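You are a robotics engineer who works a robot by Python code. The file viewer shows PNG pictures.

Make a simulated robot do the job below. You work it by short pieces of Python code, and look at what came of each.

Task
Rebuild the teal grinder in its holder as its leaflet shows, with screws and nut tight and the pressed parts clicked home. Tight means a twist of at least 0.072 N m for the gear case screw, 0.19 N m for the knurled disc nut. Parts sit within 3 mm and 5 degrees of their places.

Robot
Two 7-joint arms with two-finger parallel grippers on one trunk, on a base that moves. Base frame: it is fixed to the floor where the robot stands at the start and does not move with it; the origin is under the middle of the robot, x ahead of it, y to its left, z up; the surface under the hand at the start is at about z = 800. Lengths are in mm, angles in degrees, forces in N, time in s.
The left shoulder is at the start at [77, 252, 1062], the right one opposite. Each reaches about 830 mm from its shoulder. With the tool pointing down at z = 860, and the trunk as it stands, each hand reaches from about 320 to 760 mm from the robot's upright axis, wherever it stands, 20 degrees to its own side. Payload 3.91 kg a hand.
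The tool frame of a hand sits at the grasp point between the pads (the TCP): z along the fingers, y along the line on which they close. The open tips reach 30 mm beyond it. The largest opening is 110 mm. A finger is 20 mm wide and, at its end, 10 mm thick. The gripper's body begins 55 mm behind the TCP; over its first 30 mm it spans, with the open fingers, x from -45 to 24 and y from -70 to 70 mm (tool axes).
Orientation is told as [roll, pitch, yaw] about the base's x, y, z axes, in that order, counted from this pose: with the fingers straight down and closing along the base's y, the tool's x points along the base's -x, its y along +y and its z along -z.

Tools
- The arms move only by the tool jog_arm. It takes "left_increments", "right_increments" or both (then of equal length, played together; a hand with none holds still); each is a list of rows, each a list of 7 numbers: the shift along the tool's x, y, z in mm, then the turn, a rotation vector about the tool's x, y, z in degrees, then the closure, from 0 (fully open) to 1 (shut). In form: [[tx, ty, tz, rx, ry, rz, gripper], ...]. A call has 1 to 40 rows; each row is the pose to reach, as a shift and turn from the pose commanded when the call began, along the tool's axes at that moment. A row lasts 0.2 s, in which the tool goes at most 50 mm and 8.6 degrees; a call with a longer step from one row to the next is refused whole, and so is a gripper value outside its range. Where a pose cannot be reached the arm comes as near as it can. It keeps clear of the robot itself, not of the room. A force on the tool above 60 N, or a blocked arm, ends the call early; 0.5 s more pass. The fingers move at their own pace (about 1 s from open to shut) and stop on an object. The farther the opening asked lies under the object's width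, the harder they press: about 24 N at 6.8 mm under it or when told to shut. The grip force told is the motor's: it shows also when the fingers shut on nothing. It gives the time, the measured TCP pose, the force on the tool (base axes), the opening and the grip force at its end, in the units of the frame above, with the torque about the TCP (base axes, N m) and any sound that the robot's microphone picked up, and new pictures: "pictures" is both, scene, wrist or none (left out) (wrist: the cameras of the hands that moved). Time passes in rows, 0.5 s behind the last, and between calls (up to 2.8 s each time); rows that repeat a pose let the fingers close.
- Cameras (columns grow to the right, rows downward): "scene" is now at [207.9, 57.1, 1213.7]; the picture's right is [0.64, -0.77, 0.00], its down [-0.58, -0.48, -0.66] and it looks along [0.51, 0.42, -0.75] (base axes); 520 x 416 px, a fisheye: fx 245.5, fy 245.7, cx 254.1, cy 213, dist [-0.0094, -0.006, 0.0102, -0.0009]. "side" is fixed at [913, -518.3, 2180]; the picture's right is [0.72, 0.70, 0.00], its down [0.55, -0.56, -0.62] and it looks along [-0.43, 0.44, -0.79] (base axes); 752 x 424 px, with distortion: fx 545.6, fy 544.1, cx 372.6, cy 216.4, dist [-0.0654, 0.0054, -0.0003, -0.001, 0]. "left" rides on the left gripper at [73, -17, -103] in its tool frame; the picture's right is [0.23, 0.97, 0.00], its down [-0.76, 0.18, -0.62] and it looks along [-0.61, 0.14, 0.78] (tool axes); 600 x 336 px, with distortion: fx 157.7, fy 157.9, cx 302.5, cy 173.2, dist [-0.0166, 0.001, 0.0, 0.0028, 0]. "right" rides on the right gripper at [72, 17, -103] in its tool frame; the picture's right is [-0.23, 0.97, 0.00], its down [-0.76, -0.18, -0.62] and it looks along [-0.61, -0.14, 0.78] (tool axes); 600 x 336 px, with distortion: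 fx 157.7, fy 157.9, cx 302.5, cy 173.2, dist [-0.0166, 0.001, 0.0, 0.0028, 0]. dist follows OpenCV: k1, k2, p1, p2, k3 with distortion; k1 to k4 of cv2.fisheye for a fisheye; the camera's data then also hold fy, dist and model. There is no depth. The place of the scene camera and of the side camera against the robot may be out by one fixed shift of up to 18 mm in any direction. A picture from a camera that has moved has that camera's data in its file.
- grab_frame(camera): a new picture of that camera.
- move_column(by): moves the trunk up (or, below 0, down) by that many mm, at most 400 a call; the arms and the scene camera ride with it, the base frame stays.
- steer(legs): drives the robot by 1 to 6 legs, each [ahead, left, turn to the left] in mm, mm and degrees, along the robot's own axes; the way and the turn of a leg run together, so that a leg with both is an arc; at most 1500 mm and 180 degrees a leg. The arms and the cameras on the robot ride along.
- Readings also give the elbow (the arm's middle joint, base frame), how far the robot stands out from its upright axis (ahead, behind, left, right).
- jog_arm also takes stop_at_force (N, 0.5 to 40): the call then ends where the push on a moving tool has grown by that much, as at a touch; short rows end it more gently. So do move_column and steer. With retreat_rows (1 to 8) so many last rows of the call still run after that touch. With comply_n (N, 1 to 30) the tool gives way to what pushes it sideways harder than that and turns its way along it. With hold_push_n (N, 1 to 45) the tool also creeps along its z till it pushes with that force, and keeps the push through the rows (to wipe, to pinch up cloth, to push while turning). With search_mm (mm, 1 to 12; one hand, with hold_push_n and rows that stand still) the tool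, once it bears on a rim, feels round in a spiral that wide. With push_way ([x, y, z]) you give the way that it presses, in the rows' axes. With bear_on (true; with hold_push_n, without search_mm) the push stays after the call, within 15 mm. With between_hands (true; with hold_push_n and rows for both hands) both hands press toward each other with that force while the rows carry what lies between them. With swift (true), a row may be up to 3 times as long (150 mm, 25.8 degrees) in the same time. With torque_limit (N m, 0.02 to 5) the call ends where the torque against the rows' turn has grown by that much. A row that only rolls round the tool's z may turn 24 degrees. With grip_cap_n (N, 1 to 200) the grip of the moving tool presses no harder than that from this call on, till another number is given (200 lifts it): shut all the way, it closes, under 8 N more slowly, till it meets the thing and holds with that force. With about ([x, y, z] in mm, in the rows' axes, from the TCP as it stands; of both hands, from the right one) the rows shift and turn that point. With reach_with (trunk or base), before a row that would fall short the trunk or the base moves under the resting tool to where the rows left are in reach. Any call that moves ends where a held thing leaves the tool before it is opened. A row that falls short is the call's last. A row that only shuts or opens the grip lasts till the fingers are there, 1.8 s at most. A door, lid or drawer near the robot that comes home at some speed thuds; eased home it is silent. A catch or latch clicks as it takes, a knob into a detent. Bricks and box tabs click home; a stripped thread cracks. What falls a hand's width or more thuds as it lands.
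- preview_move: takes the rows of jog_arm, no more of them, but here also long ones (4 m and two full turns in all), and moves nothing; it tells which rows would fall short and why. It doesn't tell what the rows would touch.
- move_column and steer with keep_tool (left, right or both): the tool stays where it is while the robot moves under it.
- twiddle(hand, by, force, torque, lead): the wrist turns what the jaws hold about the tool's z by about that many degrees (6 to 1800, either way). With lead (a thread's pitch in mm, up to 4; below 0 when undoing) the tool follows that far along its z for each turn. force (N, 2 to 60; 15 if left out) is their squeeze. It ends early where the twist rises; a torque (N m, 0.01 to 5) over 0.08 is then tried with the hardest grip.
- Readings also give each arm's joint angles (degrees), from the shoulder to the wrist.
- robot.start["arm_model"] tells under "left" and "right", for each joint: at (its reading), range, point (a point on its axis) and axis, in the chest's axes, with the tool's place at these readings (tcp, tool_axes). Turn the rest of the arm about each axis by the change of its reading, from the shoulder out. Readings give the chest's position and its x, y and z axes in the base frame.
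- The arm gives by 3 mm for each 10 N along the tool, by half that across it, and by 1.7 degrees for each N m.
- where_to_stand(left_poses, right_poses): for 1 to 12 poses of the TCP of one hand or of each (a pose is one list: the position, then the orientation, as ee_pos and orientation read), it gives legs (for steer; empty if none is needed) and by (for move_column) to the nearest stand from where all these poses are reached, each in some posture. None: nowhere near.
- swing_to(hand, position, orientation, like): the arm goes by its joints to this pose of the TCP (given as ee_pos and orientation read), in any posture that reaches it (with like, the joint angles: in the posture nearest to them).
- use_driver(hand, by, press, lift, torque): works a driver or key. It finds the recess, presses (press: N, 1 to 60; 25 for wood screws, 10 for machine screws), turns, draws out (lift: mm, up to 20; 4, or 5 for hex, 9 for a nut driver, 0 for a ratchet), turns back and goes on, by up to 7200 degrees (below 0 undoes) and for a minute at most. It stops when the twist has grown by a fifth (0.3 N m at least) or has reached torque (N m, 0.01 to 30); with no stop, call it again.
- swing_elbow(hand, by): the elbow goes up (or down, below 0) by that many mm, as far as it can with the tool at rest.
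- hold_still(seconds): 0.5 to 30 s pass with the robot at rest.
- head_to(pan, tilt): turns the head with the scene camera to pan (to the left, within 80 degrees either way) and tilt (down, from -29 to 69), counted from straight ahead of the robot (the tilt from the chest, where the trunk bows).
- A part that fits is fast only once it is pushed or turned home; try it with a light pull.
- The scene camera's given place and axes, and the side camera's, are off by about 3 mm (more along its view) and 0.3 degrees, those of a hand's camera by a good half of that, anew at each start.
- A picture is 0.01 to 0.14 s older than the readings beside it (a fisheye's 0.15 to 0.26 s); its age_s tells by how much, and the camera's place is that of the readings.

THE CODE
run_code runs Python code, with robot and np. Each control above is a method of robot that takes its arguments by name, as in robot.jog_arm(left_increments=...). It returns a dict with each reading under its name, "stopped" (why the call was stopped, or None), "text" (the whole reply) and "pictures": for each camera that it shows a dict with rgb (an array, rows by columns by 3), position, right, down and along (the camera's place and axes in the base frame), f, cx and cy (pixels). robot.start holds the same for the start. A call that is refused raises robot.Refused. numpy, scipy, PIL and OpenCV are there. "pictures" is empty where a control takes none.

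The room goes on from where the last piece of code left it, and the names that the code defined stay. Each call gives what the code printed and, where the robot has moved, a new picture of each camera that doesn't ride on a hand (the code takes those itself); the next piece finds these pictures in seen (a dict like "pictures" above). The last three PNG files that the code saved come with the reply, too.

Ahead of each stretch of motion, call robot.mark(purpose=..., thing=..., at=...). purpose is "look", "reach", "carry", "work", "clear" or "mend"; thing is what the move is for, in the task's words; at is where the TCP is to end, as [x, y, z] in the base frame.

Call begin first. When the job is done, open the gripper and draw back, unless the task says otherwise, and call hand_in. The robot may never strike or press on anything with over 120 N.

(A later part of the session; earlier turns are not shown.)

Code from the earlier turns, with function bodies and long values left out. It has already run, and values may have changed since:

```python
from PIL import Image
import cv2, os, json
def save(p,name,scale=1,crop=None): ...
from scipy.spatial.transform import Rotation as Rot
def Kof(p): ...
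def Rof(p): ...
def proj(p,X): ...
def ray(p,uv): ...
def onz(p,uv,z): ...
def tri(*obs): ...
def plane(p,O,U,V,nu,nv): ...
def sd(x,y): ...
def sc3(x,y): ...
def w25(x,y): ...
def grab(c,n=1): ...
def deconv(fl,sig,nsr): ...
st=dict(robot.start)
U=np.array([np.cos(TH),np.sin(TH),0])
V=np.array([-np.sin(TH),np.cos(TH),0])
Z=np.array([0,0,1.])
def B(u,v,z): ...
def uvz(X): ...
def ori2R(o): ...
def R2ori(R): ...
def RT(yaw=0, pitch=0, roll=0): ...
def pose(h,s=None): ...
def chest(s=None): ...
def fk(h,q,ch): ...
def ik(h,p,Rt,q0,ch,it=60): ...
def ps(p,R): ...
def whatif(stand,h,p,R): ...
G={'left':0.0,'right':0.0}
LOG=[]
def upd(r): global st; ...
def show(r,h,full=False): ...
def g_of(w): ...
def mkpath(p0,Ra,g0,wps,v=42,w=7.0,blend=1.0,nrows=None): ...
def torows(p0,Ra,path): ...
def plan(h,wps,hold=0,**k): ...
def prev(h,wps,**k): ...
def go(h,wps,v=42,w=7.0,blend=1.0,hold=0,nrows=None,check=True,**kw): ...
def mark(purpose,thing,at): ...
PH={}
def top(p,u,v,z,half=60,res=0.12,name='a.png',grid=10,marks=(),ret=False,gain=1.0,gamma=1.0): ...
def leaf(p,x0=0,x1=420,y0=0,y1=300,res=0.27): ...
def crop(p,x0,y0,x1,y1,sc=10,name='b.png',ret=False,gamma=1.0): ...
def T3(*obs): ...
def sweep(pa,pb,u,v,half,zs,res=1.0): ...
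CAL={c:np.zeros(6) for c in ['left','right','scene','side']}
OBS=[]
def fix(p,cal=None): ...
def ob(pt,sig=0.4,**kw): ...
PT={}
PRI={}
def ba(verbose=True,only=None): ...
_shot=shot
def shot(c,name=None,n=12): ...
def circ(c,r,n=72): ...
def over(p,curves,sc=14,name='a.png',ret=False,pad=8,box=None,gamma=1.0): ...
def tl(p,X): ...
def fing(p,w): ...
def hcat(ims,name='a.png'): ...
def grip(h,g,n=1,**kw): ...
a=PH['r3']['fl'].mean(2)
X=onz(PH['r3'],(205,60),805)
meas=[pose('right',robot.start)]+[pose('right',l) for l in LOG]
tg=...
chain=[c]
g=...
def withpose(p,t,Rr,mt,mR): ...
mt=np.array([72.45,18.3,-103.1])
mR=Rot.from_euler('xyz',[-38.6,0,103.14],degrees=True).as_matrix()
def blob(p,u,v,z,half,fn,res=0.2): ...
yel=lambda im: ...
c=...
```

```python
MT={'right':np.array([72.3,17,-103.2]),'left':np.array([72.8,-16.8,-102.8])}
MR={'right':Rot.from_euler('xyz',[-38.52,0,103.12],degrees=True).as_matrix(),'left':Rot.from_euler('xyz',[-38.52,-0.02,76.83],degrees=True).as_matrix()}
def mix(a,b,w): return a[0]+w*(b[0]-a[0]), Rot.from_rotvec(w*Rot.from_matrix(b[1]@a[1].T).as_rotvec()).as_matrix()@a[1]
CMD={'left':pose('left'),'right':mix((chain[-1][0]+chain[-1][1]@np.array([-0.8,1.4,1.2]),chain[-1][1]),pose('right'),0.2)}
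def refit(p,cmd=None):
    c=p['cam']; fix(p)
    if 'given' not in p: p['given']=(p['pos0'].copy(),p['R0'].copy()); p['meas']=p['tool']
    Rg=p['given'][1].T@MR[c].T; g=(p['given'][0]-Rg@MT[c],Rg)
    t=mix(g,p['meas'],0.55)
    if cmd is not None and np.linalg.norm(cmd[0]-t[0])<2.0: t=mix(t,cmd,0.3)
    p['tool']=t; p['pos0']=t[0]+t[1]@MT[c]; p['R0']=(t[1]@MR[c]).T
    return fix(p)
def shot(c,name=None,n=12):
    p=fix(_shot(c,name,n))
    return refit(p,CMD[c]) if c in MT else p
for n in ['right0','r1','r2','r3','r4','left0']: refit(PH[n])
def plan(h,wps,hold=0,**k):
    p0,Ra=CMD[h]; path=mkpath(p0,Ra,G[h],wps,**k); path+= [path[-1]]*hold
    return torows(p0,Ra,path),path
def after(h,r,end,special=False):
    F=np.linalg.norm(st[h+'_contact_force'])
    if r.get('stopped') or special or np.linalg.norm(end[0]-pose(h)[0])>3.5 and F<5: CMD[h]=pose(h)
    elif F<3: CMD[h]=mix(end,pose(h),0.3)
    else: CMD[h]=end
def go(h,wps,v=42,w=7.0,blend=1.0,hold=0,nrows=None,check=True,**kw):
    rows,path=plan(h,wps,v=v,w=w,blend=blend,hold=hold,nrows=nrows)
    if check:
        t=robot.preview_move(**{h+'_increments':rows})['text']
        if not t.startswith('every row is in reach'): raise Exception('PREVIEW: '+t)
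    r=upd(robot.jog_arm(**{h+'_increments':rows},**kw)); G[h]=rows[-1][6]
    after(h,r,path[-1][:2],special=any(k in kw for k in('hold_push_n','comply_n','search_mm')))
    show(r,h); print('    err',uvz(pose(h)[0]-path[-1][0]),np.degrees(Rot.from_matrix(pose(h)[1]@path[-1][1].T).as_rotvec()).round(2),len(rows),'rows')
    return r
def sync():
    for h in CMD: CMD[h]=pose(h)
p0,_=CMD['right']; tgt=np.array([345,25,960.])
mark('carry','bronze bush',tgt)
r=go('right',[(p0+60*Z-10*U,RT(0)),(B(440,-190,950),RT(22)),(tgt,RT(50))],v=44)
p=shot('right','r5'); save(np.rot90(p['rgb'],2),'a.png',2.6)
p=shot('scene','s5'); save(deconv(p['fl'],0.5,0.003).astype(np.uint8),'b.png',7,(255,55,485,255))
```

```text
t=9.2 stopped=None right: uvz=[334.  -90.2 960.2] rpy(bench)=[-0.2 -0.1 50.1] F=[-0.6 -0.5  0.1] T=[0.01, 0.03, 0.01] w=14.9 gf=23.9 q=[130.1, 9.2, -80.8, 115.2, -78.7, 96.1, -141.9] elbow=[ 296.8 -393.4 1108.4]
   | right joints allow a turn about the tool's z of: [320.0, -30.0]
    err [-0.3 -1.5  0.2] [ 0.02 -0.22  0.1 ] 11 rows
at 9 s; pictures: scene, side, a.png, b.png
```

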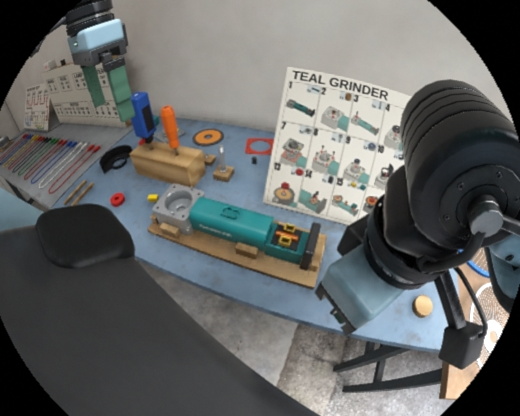

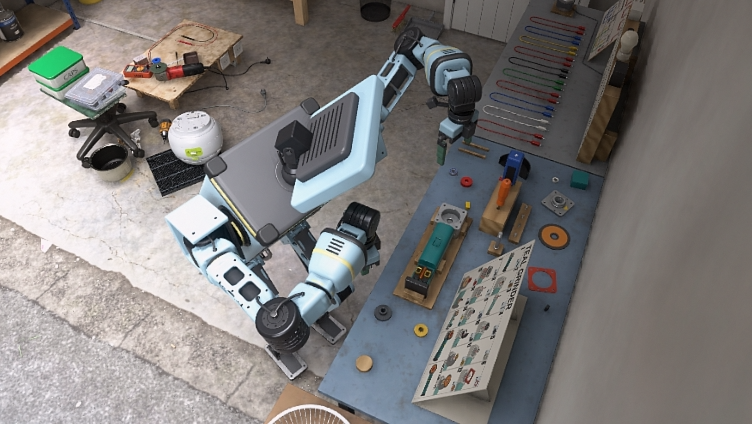

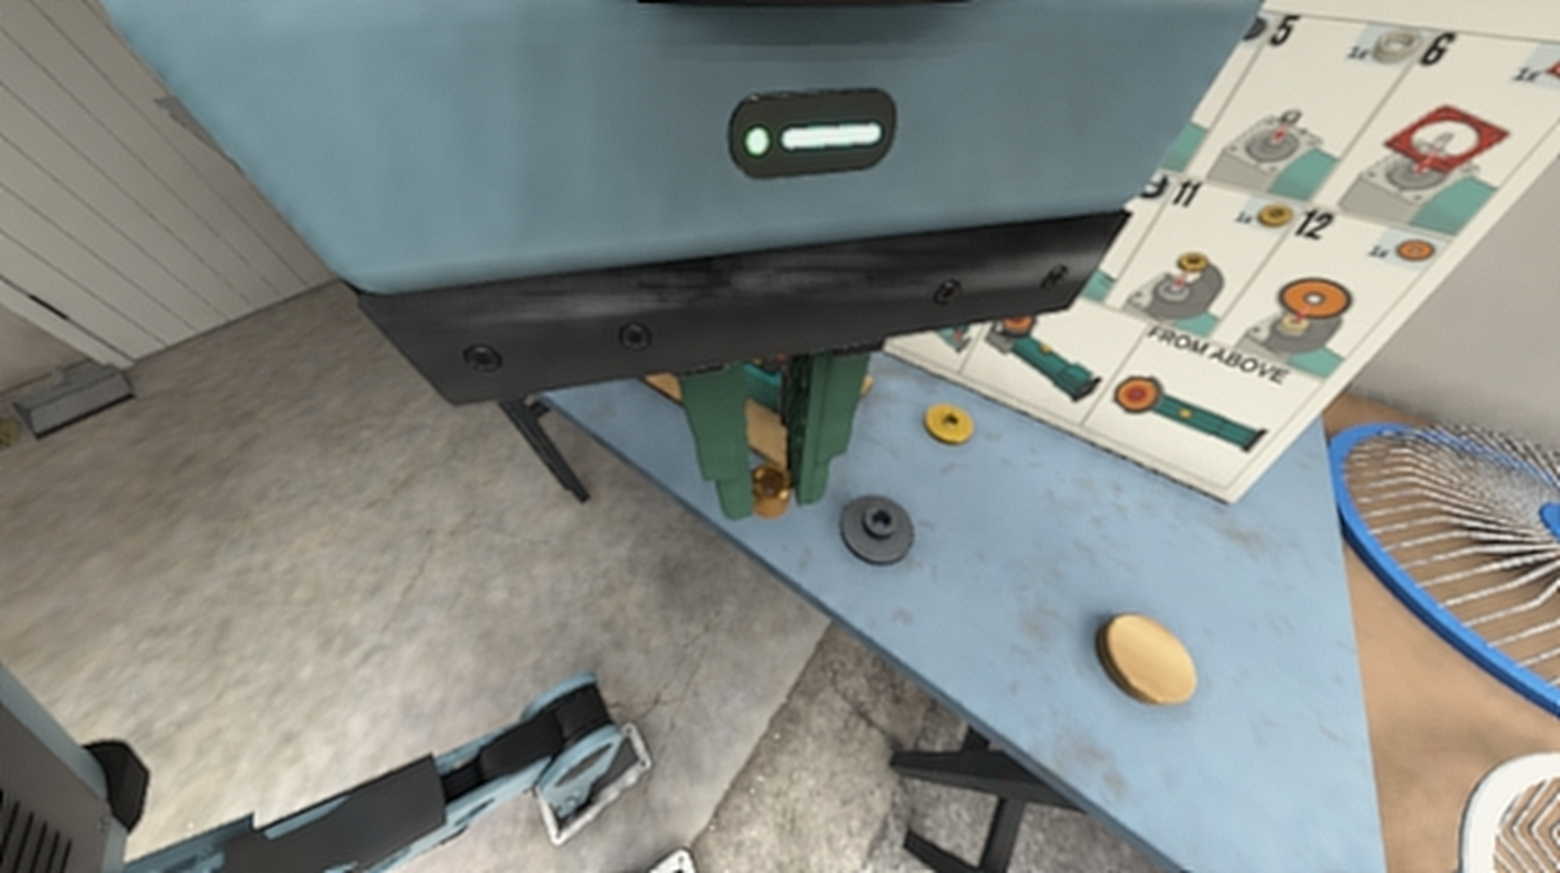

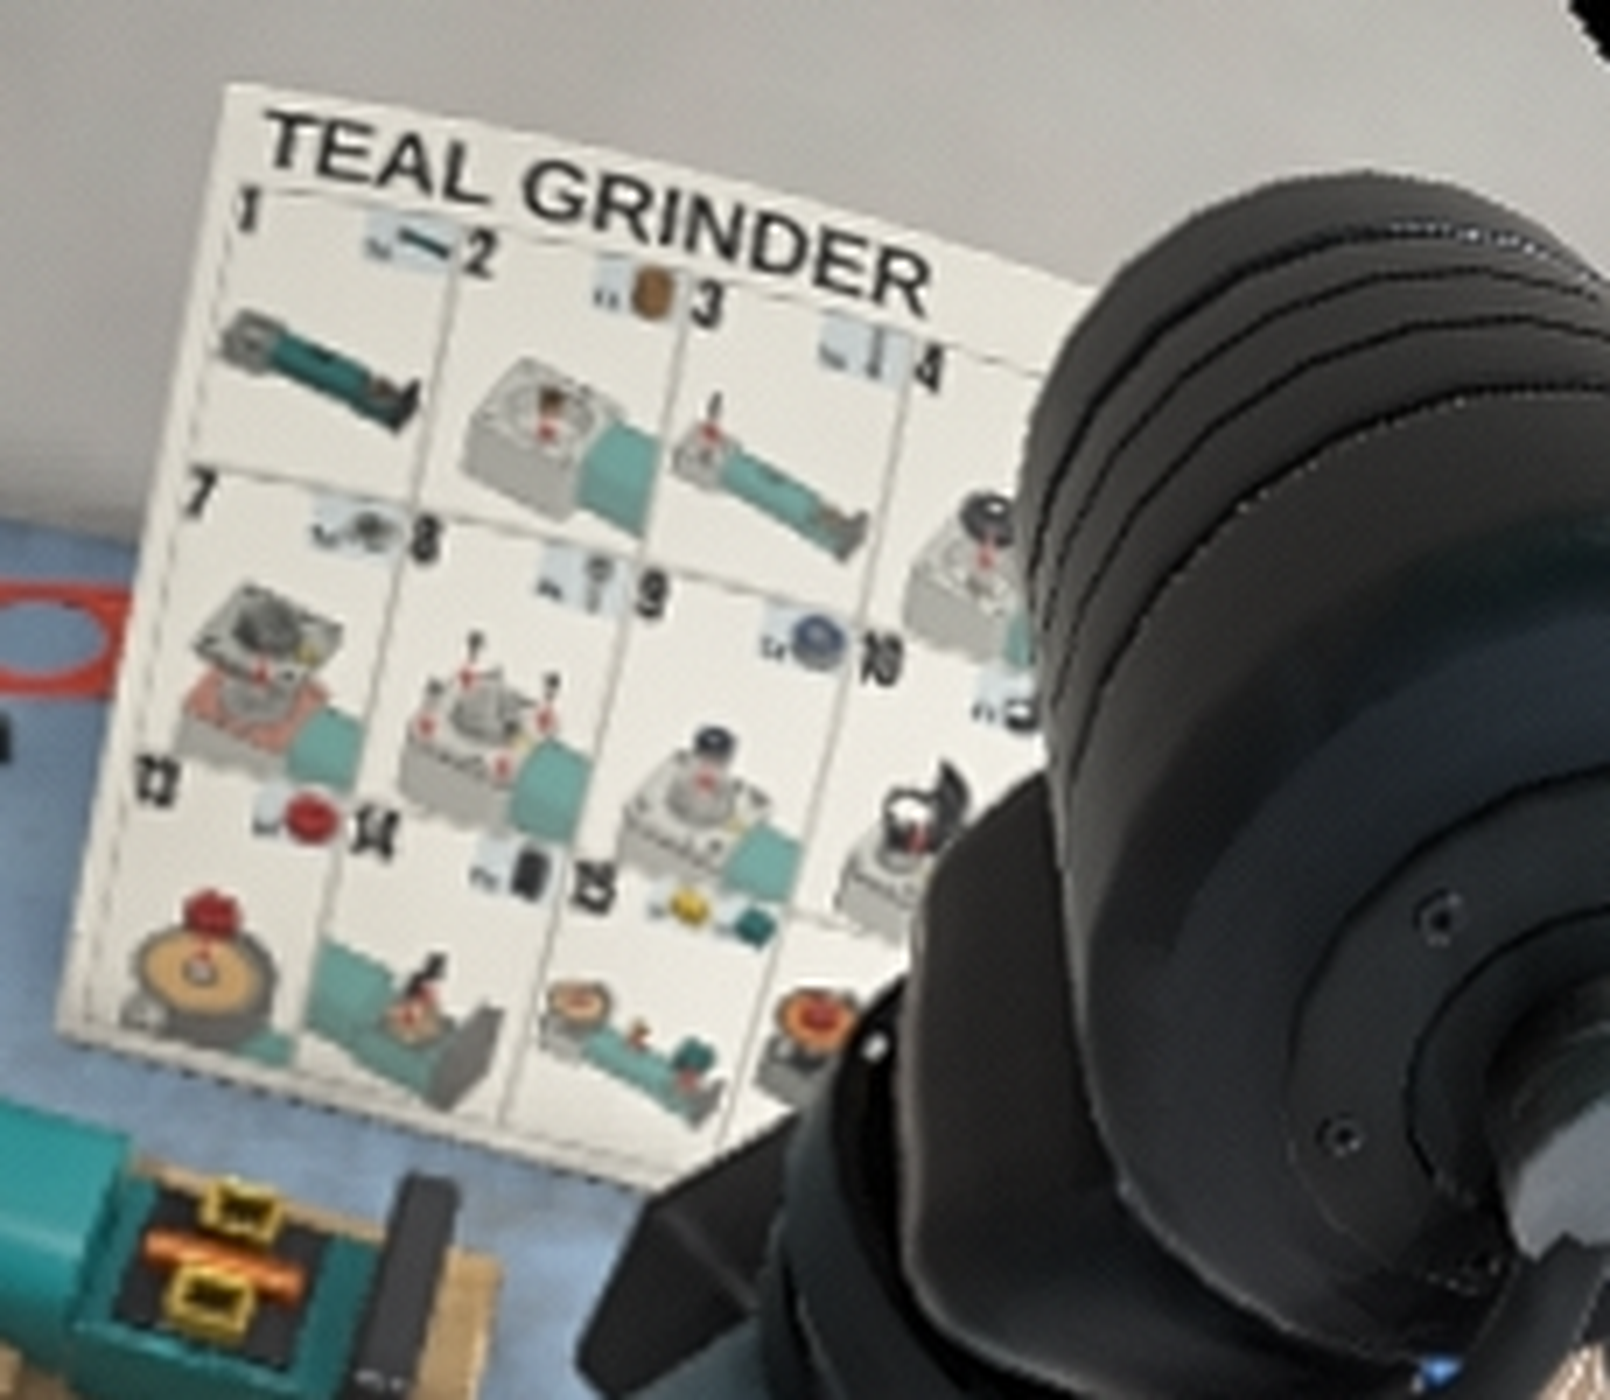

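```python
p=shot('right','r5',30)
Image.fromarray(leaf(p,215,420,20,305,0.18)).save('a.png')
mark('carry','bronze bush',np.array([345+45,25+310,960]))
r=upd(robot.steer(legs=[[45,310,0]])); sync(); show(r,'right',True)
p=shot('right','r6'); save(np.rot90(p['rgb'],2),'b.png',2.6)
p=shot('left','l6'); save(np.rot90(p['rgb'],2),'c.png',2.6)
```

```text
t=12.3 stopped=None right: uvz=[477.8 188.  960.4] rpy(bench)=[-0.2 -0.1 50.1] F=[ 0.7  0.4 -0.3] T=[0.01, -0.01, 0.02] w=14.9 gf=24.5 q=[130.1, 9.2, -80.8, 115.2, -78.7, 96.1, -141.8] elbow=[ 439.2 -118.3 1112.2]
   | time: 12.3
   | left_ee_pos: [362.7, 727.5, 1102.6]
   | left_orientation: [-0.1, 0.0, 0.0]
   | left_contact_force: [-0.2, 0.5, 0.1]
   | left_torque: [-0.04, 0.0, 0.03]
   | left_gripper_width: 110.0
   | left_gripper_force: 0.1
   | left_joint angles: [53.9, 118.2, 6.3, 120.0, 128.2, -100.1, 29.6]
   | left_elbow: [89.3, 852.7, 1220.2]
   | right_ee_pos: [390.6, 333.3, 960.4]
   | right_orientation: [-0.2, -0.1, 69.1]
   | right_contact_force: [0.5, 0.6, -0.3]
   | right_torque: [0.01, -0.01, 0.02]
   | right_gripper_width: 14.9
   | right_gripper_force: 24.5
   | right_joint angles: [130.1, 9.2, -80.8, 115.2, -78.7, 96.1, -141.8]
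   | right_elbow: [453.8, 31.1, 1112.2]
   | trunk travel left (down, up): [-325.0, 190.0]
   | robot x, y, heading: [44.9, 305.9, -0.1]
   | stands out: [473.0, 311.0, 625.0, 341.0]
   | chest position: [105.0, 310.4, 1072.3]
   | chest axes: [[0.8453, -0.0005, -0.5342], [0.0, 1.0, -0.0009], [0.5342, 0.0008, 0.8453]]
   | head pan, tilt: [39.6, 49.0]
at 12 s; pictures: scene, side, a.png, b.png, c.png
```

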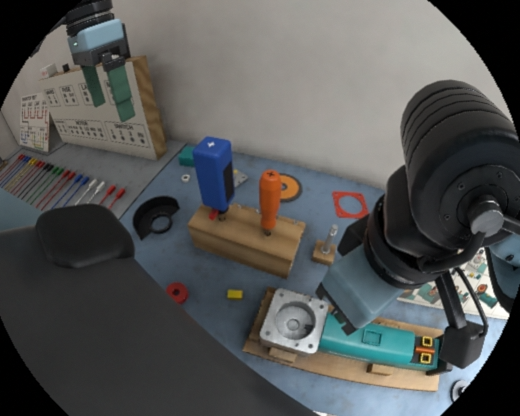

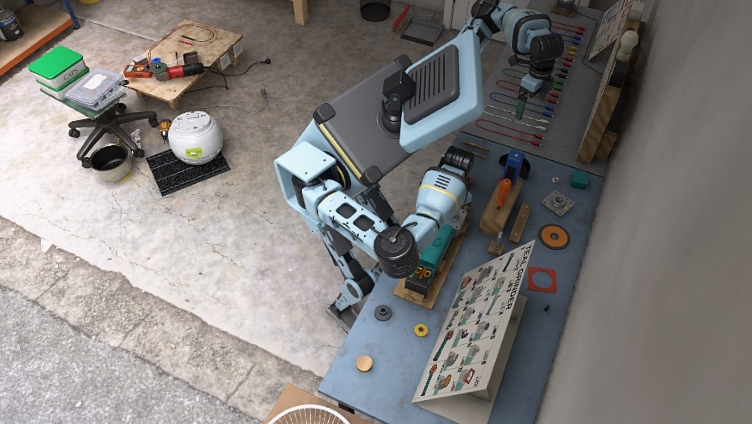

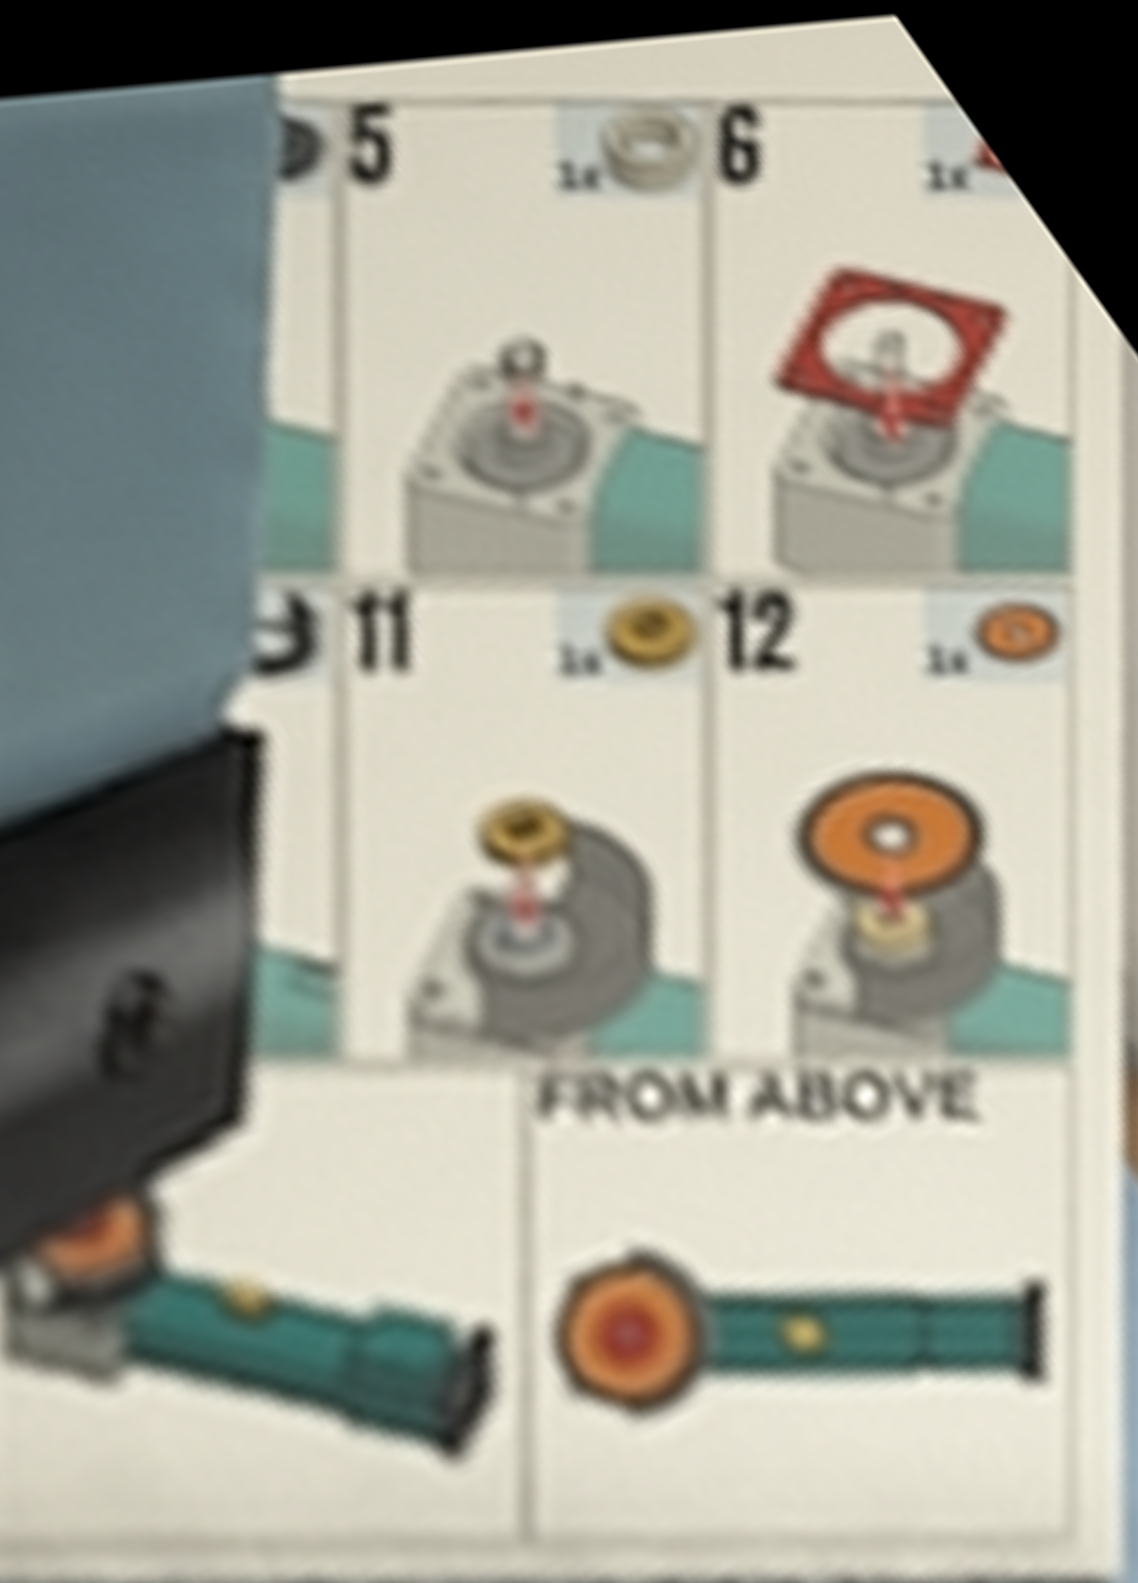

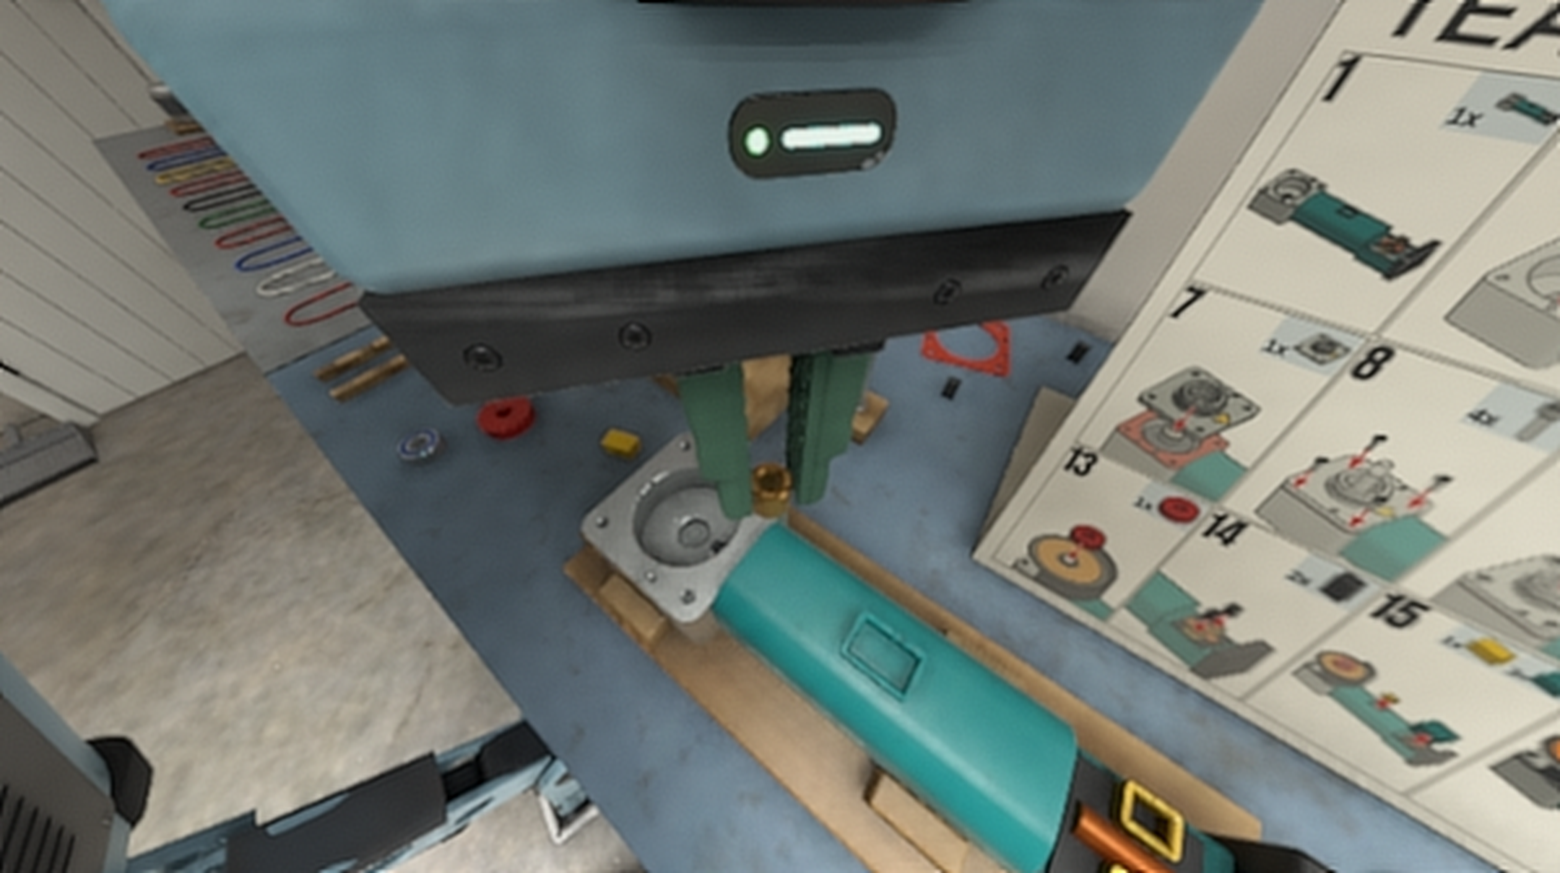

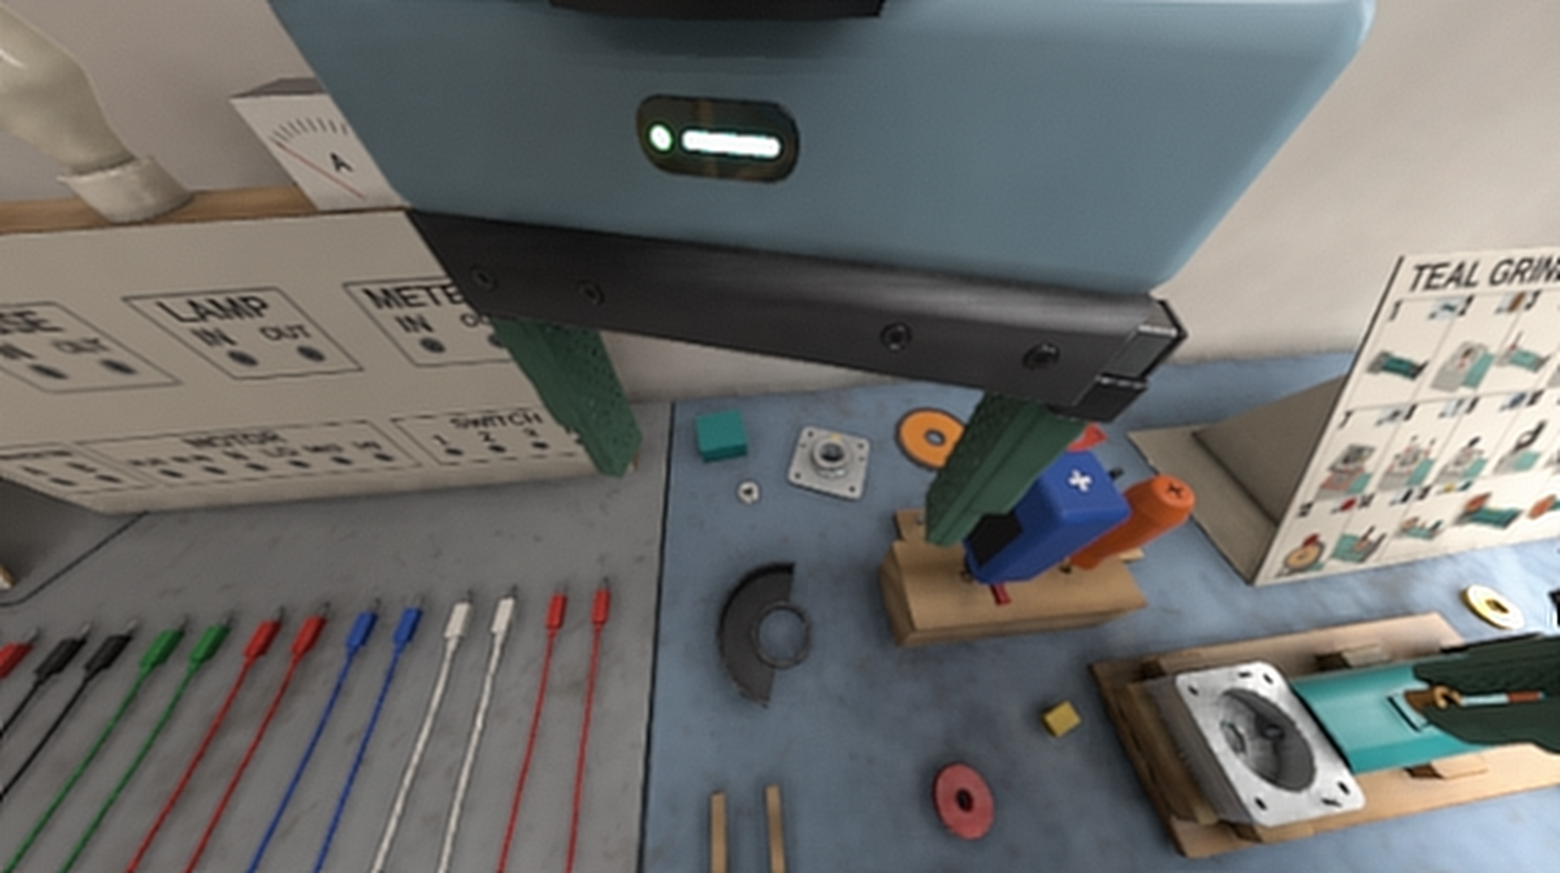

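```python
def dark(p,uv,r=3.0,sign=1,ch=None):
    g=p['fl'].mean(2) if ch is None else p['fl']@np.array(ch,float)
    x,y=uv
    for it in range(6):
        xs,ys=np.meshgrid(np.arange(int(x-r-2),int(x+r+3)),np.arange(int(y-r-2),int(y+r+3)))
        d=np.hypot(xs-x,ys-y); a=sign*g[ys,xs]; bg=np.median(a[(d>r)&(d<r+1.6)])
        w=np.clip(bg-a-0.15*(bg-a[d<r].min()),0,None)*(d<r+.3); x,y=(w*xs).sum()/w.sum(),(w*ys).sum()/w.sum()
    return np.array([x,y]).round(2)
def intool(p,uv,z):
    t,Rr=p['tool']; d=Rr.T@ray(p,uv); o=Rr.T@(p['position']-t); return (o+d*(z-o[2])/d[2]).round(2)
r6,l6=PH['r6'],PH['l6']; s6=shot('scene','s6')
for k in 'abcd': print(k,[(proj(q,PT['hole_'+k])[0].round(1),dark(q,proj(q,PT['hole_'+k])[0],2.5)) for q in (r6,l6,s6)])
crop(r6,285,88,385,178,14,'a.png')
hcat([crop(l6,65,10,155,90,10,ret=True),crop(s6,255,283,335,360,11,ret=True)],'b.png')
print(intool(r6,(303.2,150.5),22.9))
```

```text
a [(array([366.6, 134.4]), array([366.97, 134.03])), (array([113.3,  26.2]), array([114.76,  26.  ])), (array([268.8, 333.5]), array([267.22, 332.71]))]
b [(array([335. , 163.6]), array([333.9 , 163.81])), (array([139.6,  69.5]), array([140.55,  69.39])), (array([282.4, 295.4]), array([281.02, 294.3 ]))]
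c [(array([303.2, 142.1]), array([308.31, 144.42])), (array([110.9,  74.2]), array([111.85,  74.13])), (array([322.5, 307.1]), array([321.19, 306.25]))]
d [(array([333.9, 105.8]), array([334.79, 105.75])), (array([81.3, 32.2]), array([82.69, 32.12])), (array([311.5, 346.4]), array([310.09, 345.56]))]
[ 0.45  0.77 22.9 ]
at 12 s; pictures: a.png, b.png
```

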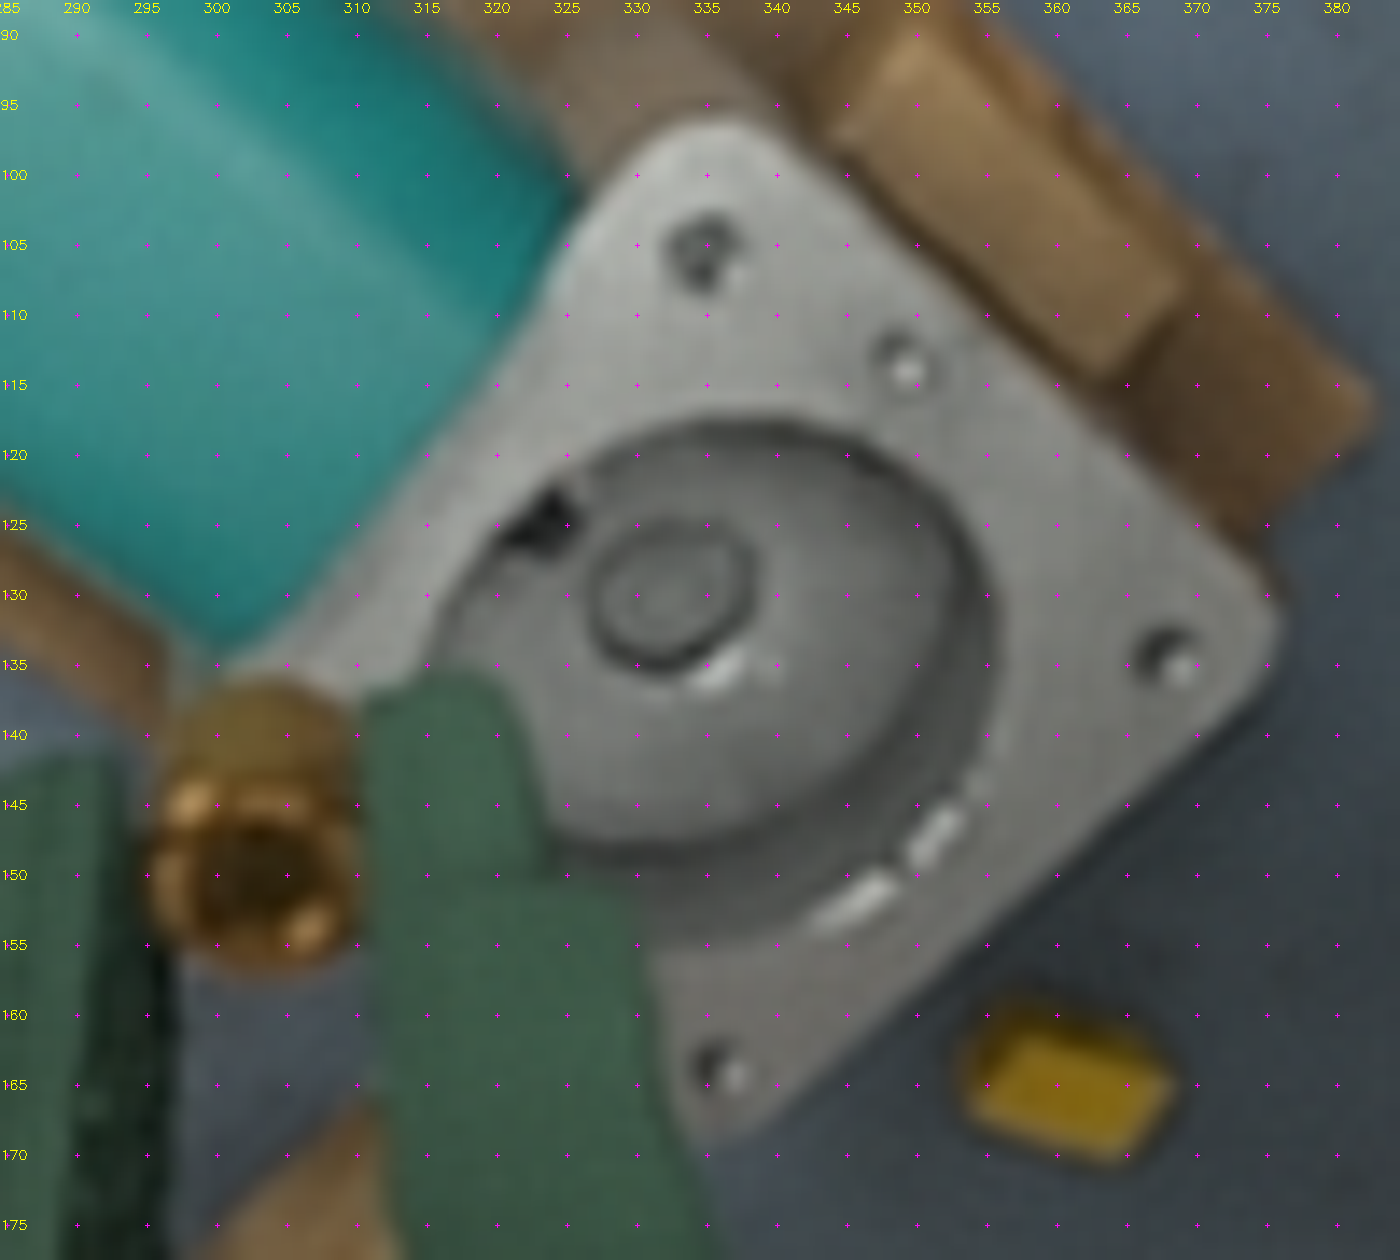

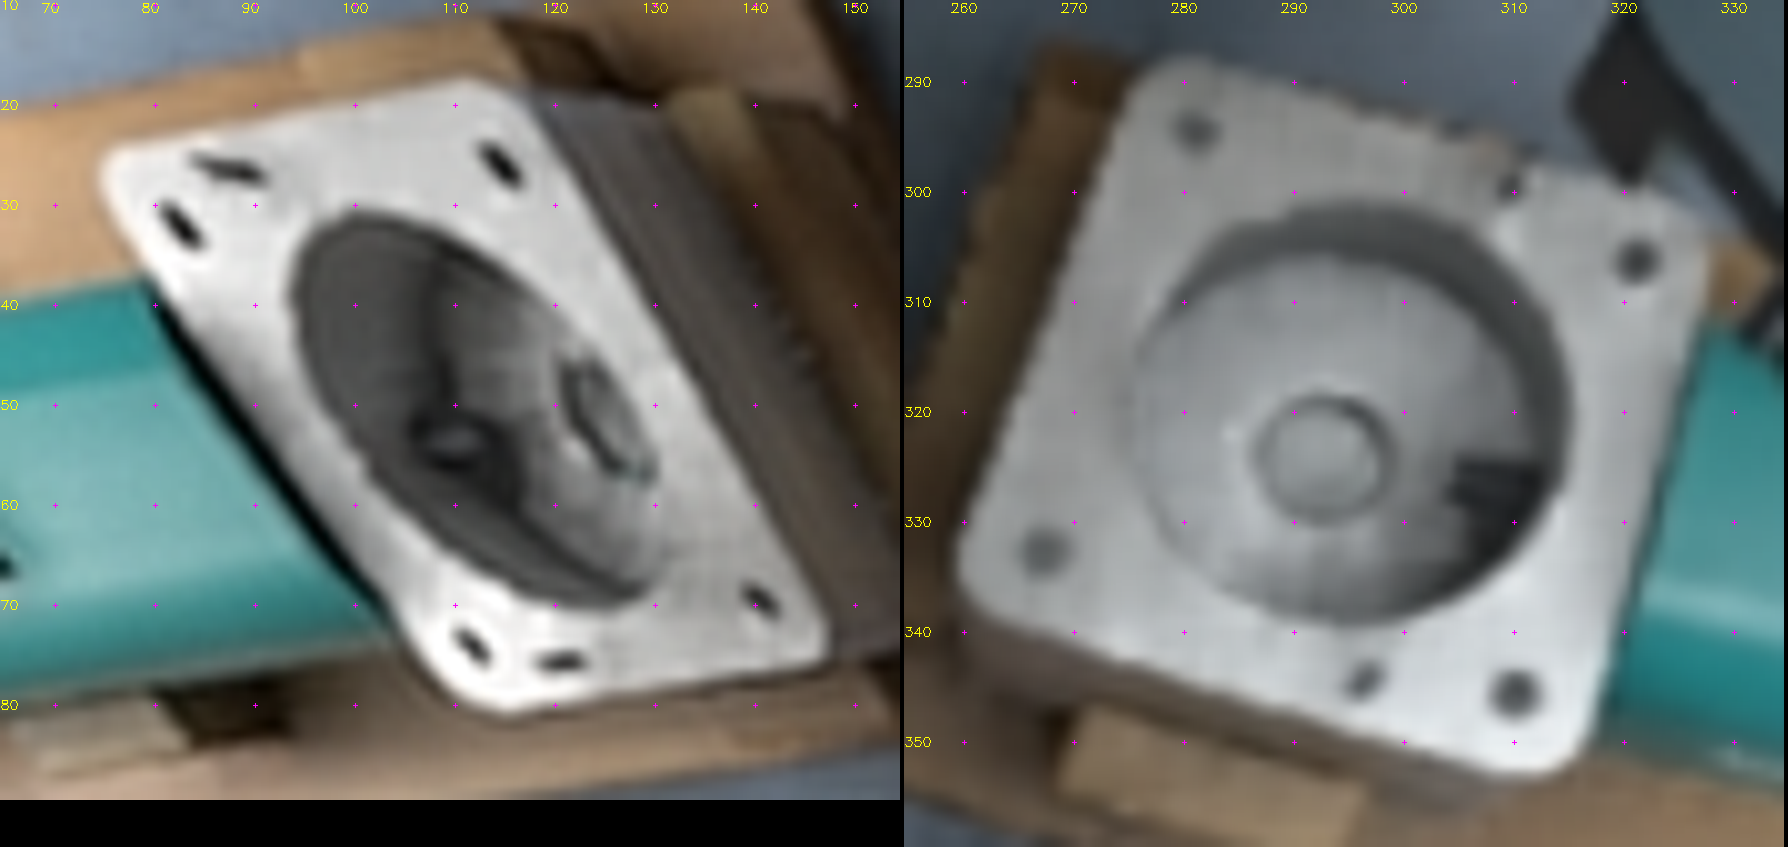

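```python
from scipy.sparse import lil_matrix
def fix(p,cal=None,dn=None):
    cal=(cal or CAL)[p['cam']]+(p.get('dn',0) if dn is None else dn)
    if 'pos0' not in p: p['pos0']=np.array(p['position'],float)
    if 'R0' not in p:
        u_,s_,vt=np.linalg.svd(Rof(p)); p['R0']=u_@vt
    Rm=Rot.from_rotvec(np.radians(cal[3:])).as_matrix()@p['R0']
    p['position']=p['pos0']+p['R0'].T@cal[:3]; p['right'],p['down'],p['along']=Rm
    return p
TOBS=[]  # (cam, tool point, uv, sigma)
def ba(verbose=True,only=None):
    names=sorted({o[0] for o in OBS})
    for n in names:
        if n not in PT:
            oo=[(fix(PH[o[1]]),o[2]) for o in OBS if o[0]==n]
            PT[n]=tri(*oo)[0] if len(oo)>1 else onz(*oo[0],PRI[n][0][2])
    cams=list(CAL); phs=sorted({o[1] for o in OBS}); nP=len(phs); o0=24+6*nP
    sg={'left':[1.2]*3+[.2]*3,'right':[1.2]*3+[.2]*3,'scene':[10]*3+[.35]*3,'side':[10]*3+[.35]*3}
    sn={'left':[.7]*3+[.12]*3,'right':[.7]*3+[.12]*3,'scene':[.8]*3+[.1]*3,'side':[.01]*3+[.001]*3}
    ix={n:i for i,n in enumerate(names)}
    grp={ph:[o for o in OBS if o[1]==ph] for ph in phs}
    def f(x,pat=None):
        cal={c:x[6*i:6*i+6] for i,c in enumerate(cams)}; X=x[o0:].reshape(-1,3); res=[]
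        for j,ph in enumerate(phs):
            dn=x[24+6*j:30+6*j]; p=fix(PH[ph],cal,dn); oo=grp[ph]; ci=cams.index(p['cam'])
            res.append(((proj(p,X[[ix[o[0]] for o in oo]])-np.array([o[2] for o in oo]))/np.array([o[3] for o in oo])[:,None]).ravel())
            res.append(dn/np.array(sn[p['cam']]))
            if pat is not None:
                for o in oo: pat+= [list(range(6*ci,6*ci+6))+list(range(24+6*j,30+6*j))+[o0+3*ix[o[0]]+k for k in range(3)]]*2
                pat+=[[24+6*j+k] for k in range(6)]
        for i,c in enumerate(cams):
            res.append(cal[c]/np.array(sg[c]))
            if pat is not None: pat+=[[6*i+k] for k in range(6)]
        for c,Xt,uv,s in TOBS:
            q={k:PH[c+'0'][k] for k in('f','fy','cx','cy','dist','model','cam')}; q['pos0']=MT[c]; q['R0']=MR[c].T
            res.append((proj(fix(q,cal),Xt)[0]-uv)/s)
            if pat is not None: i=cams.index(c); pat+=[list(range(6*i,6*i+6))]*2
        for n,(m,s) in PRI.items():
            if n in ix:
                res.append((np.array([X[ix[n]]@U,X[ix[n]]@V,X[ix[n]][2]])-m)/np.array(s))
                if pat is not None: pat+=[[o0+3*ix[n]+k for k in range(3)]]*3
        return np.concatenate(res)
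    x=np.r_[np.concatenate([CAL[c] for c in cams]),np.concatenate([PH[ph].get('dn',np.zeros(6)) for ph in phs]),np.concatenate([PT[n] for n in names])]
    pat=[];r0_=f(x,pat); Sp=np.zeros((len(pat),len(x)),bool)
    for i,cols in enumerate(pat): Sp[i,cols]=True
    groups=[[6*i+k for i in range(4)] for k in range(6)]+[[24+6*j+k for j in range(nP)] for k in range(6)]+[[o0+3*i+k for i in range(len(names))] for k in range(3)]
    for it in range(8):
        r_=f(x); J=np.zeros(Sp.shape)
        for g in groups:
            xx=x.copy(); xx[g]+=1e-4; d=(f(xx)-r_)/1e-4; J[:,g]=Sp[:,g]*d[:,None]
        w=1/np.sqrt(1+(r_/2)**2); Hh=J.T@(J*w[:,None])+1e-7*np.eye(len(x)); x=x-np.linalg.solve(Hh,J.T@(w*r_))
    for i,c in enumerate(cams): CAL[c]=x[6*i:6*i+6].copy()
    for j,ph in enumerate(phs): PH[ph]['dn']=x[24+6*j:30+6*j].copy()
    sd_=np.sqrt(np.diag(np.linalg.inv(Hh)))[o0:].reshape(-1,3)
    for n in names: PT[n]=x[o0:].reshape(-1,3)[ix[n]].copy()
    for p in PH.values(): fix(p)
    if verbose:
        for c in cams: print(c,CAL[c].round(2),end='; ')
        print()
        for n in names:
            if only and n not in only: continue
            print(n,uvz(PT[n]),'sd',sd_[ix[n]].round(1),' '.join(f"{o[1]}{(proj(PH[o[1]],PT[n])[0]-o[2]).round(1)}" for o in OBS if o[0]==n))
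def intool(p,uv,z):
    q=dict(p); q['dn']=np.zeros(6); fix(q)
    t,Rr=p['tool']; d=Rr.T@ray(q,uv); o=Rr.T@(q['position']-t); return (o+d*(z-o[2])/d[2]).round(2)
def tl(p,X):
    # tool points placed rigidly with the (adjusted) camera
    q=dict(p); q['dn']=np.zeros(6); fix(q); t,Rr=p['tool']; W=t+np.atleast_2d(np.array(X,float))@Rr.T
    return (W-q['position'])@Rof(q).T@Rof(p)+p['position']
ob('hole_a',0.3,r6=(367.9,134.5),l6=(114.6,26.0),s6=(267.2,332.7))
ob('hole_b',0.3,r6=(335.9,163.9),l6=(140.5,69.4),s6=(281.0,294.3))
ob('hole_c',0.3,l6=(111.8,74.1),s6=(321.2,306.2))
ob('hole_d',0.3,r6=(334.8,105.8),l6=(82.7,32.1),s6=(310.1,345.6))
ob('seat',0.5,r6=(332.7,130.3),l6=(125.2,51.2),s6=(292.9,323.9),left0=(280.8,111.5))
TOBS[:]=[('right',[10,22.0,30],np.array([326.2,133.3]),0.8),('right',[10,-22.0,30],np.array([277.3,144.0]),0.8),('right',[10,16.65,30],np.array([320.3,134.8]),0.8),('right',[10,-16.65,30],np.array([283.2,143.2]),0.8)]
ba(only=['hole_a','hole_b','hole_c','hole_d','seat','bush2'])
C=np.mean([PT['hole_'+k] for k in 'abcd'],0); print(uvz(C))
off=intool(r6,(303.2,150.5),22.9); print(off)
Rt=RT(55); tgt=np.array([C[0],C[1],906.])-Rt@np.array([off[0],off[1],0])
mark('carry','bronze bush',tgt)
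r=go('right',[(tgt+25*Z-8*V,Rt),(tgt,Rt)],v=30)
p=shot('right','r7')
over(p,[circ(C,28),circ(C-22*Z,8.3)]+[circ(PT['hole_'+k],2) for k in 'abcd'],12,box=(240,75,370,195))
```

```text
left [ 0.37  0.32 -0.68  0.03 -0.05  0.04]; right [-0.99 -1.23  0.98  0.02  0.1  -0.03]; scene [ 6.33  8.81 10.43  0.24  0.12 -0.05]; side [-2.21  4.86  6.84  0.16  0.01  0.08]; 
bush2 [ 508.4 -261.6  813.9] sd [0.9 0.7 1.5] r2[ 0.  -0.1] s2[-0. -0.] d2[ 0.1 -0. ] r3[-0.   0.1]
hole_a [439.6 269.4 860.5] sd [0.8 0.9 1.3] s1[-0.2  0.1] d1[0.  0.1] left0[-0.  0.] r6[-0.1 -0.1] l6[-0.1 -0. ] s6[-0.  -0.2]
hole_b [501.4 269.4 860.3] sd [0.8 0.9 1.3] s1[ 0.2 -0.2] d1[-0.  -0.1] left0[ 0.1 -0.1] r6[ 0. -0.] l6[0. 0.] s6[0.  0.1]
hole_c [501.5 207.  860.2] sd [0.8 0.8 1.3] s1[-0. -0.] d1[ 0.1 -0. ] left0[-0. -0.] l6[ 0. -0.] s6[0.1 0. ]
hole_d [439.5 207.2 860.3] sd [0.7 0.8 1.3] s1[-0.1  0.1] d1[0.1 0.2] left0[-0.   0.1] r6[ 0.1 -0. ] l6[-0.  0.] s6[ 0. -0.]
seat [470.4 237.9 834.9] sd [0.9 0.9 1.6] r6[-0.1  0.3] l6[-0.   0.2] s6[0.1 0.3] left0[ 0.  -0.3]
[470.5 238.3 860.3]
[ 1.73 -0.08 22.9 ]
t=13.8 stopped=None right: uvz=[471.  240.1 906.8] rpy(bench)=[-0.2  0.2 54.9] F=[-0.3  1.2 -0.7] T=[0.01, -0.04, 0.05] w=14.9 gf=23.9 q=[125.6, 0.3, -86.4, 112.2, -85.6, 92.2, -141.8] elbow=[ 456.4  -67.7 1082.4]
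   | right joints allow a turn about the tool's z of: [320.0, -30.0]
    err [-0.4  0.4  0.8] [-0.25 -0.14 -0.1 ] 5 rows
at 14 s; pictures: scene, side, a.png
```

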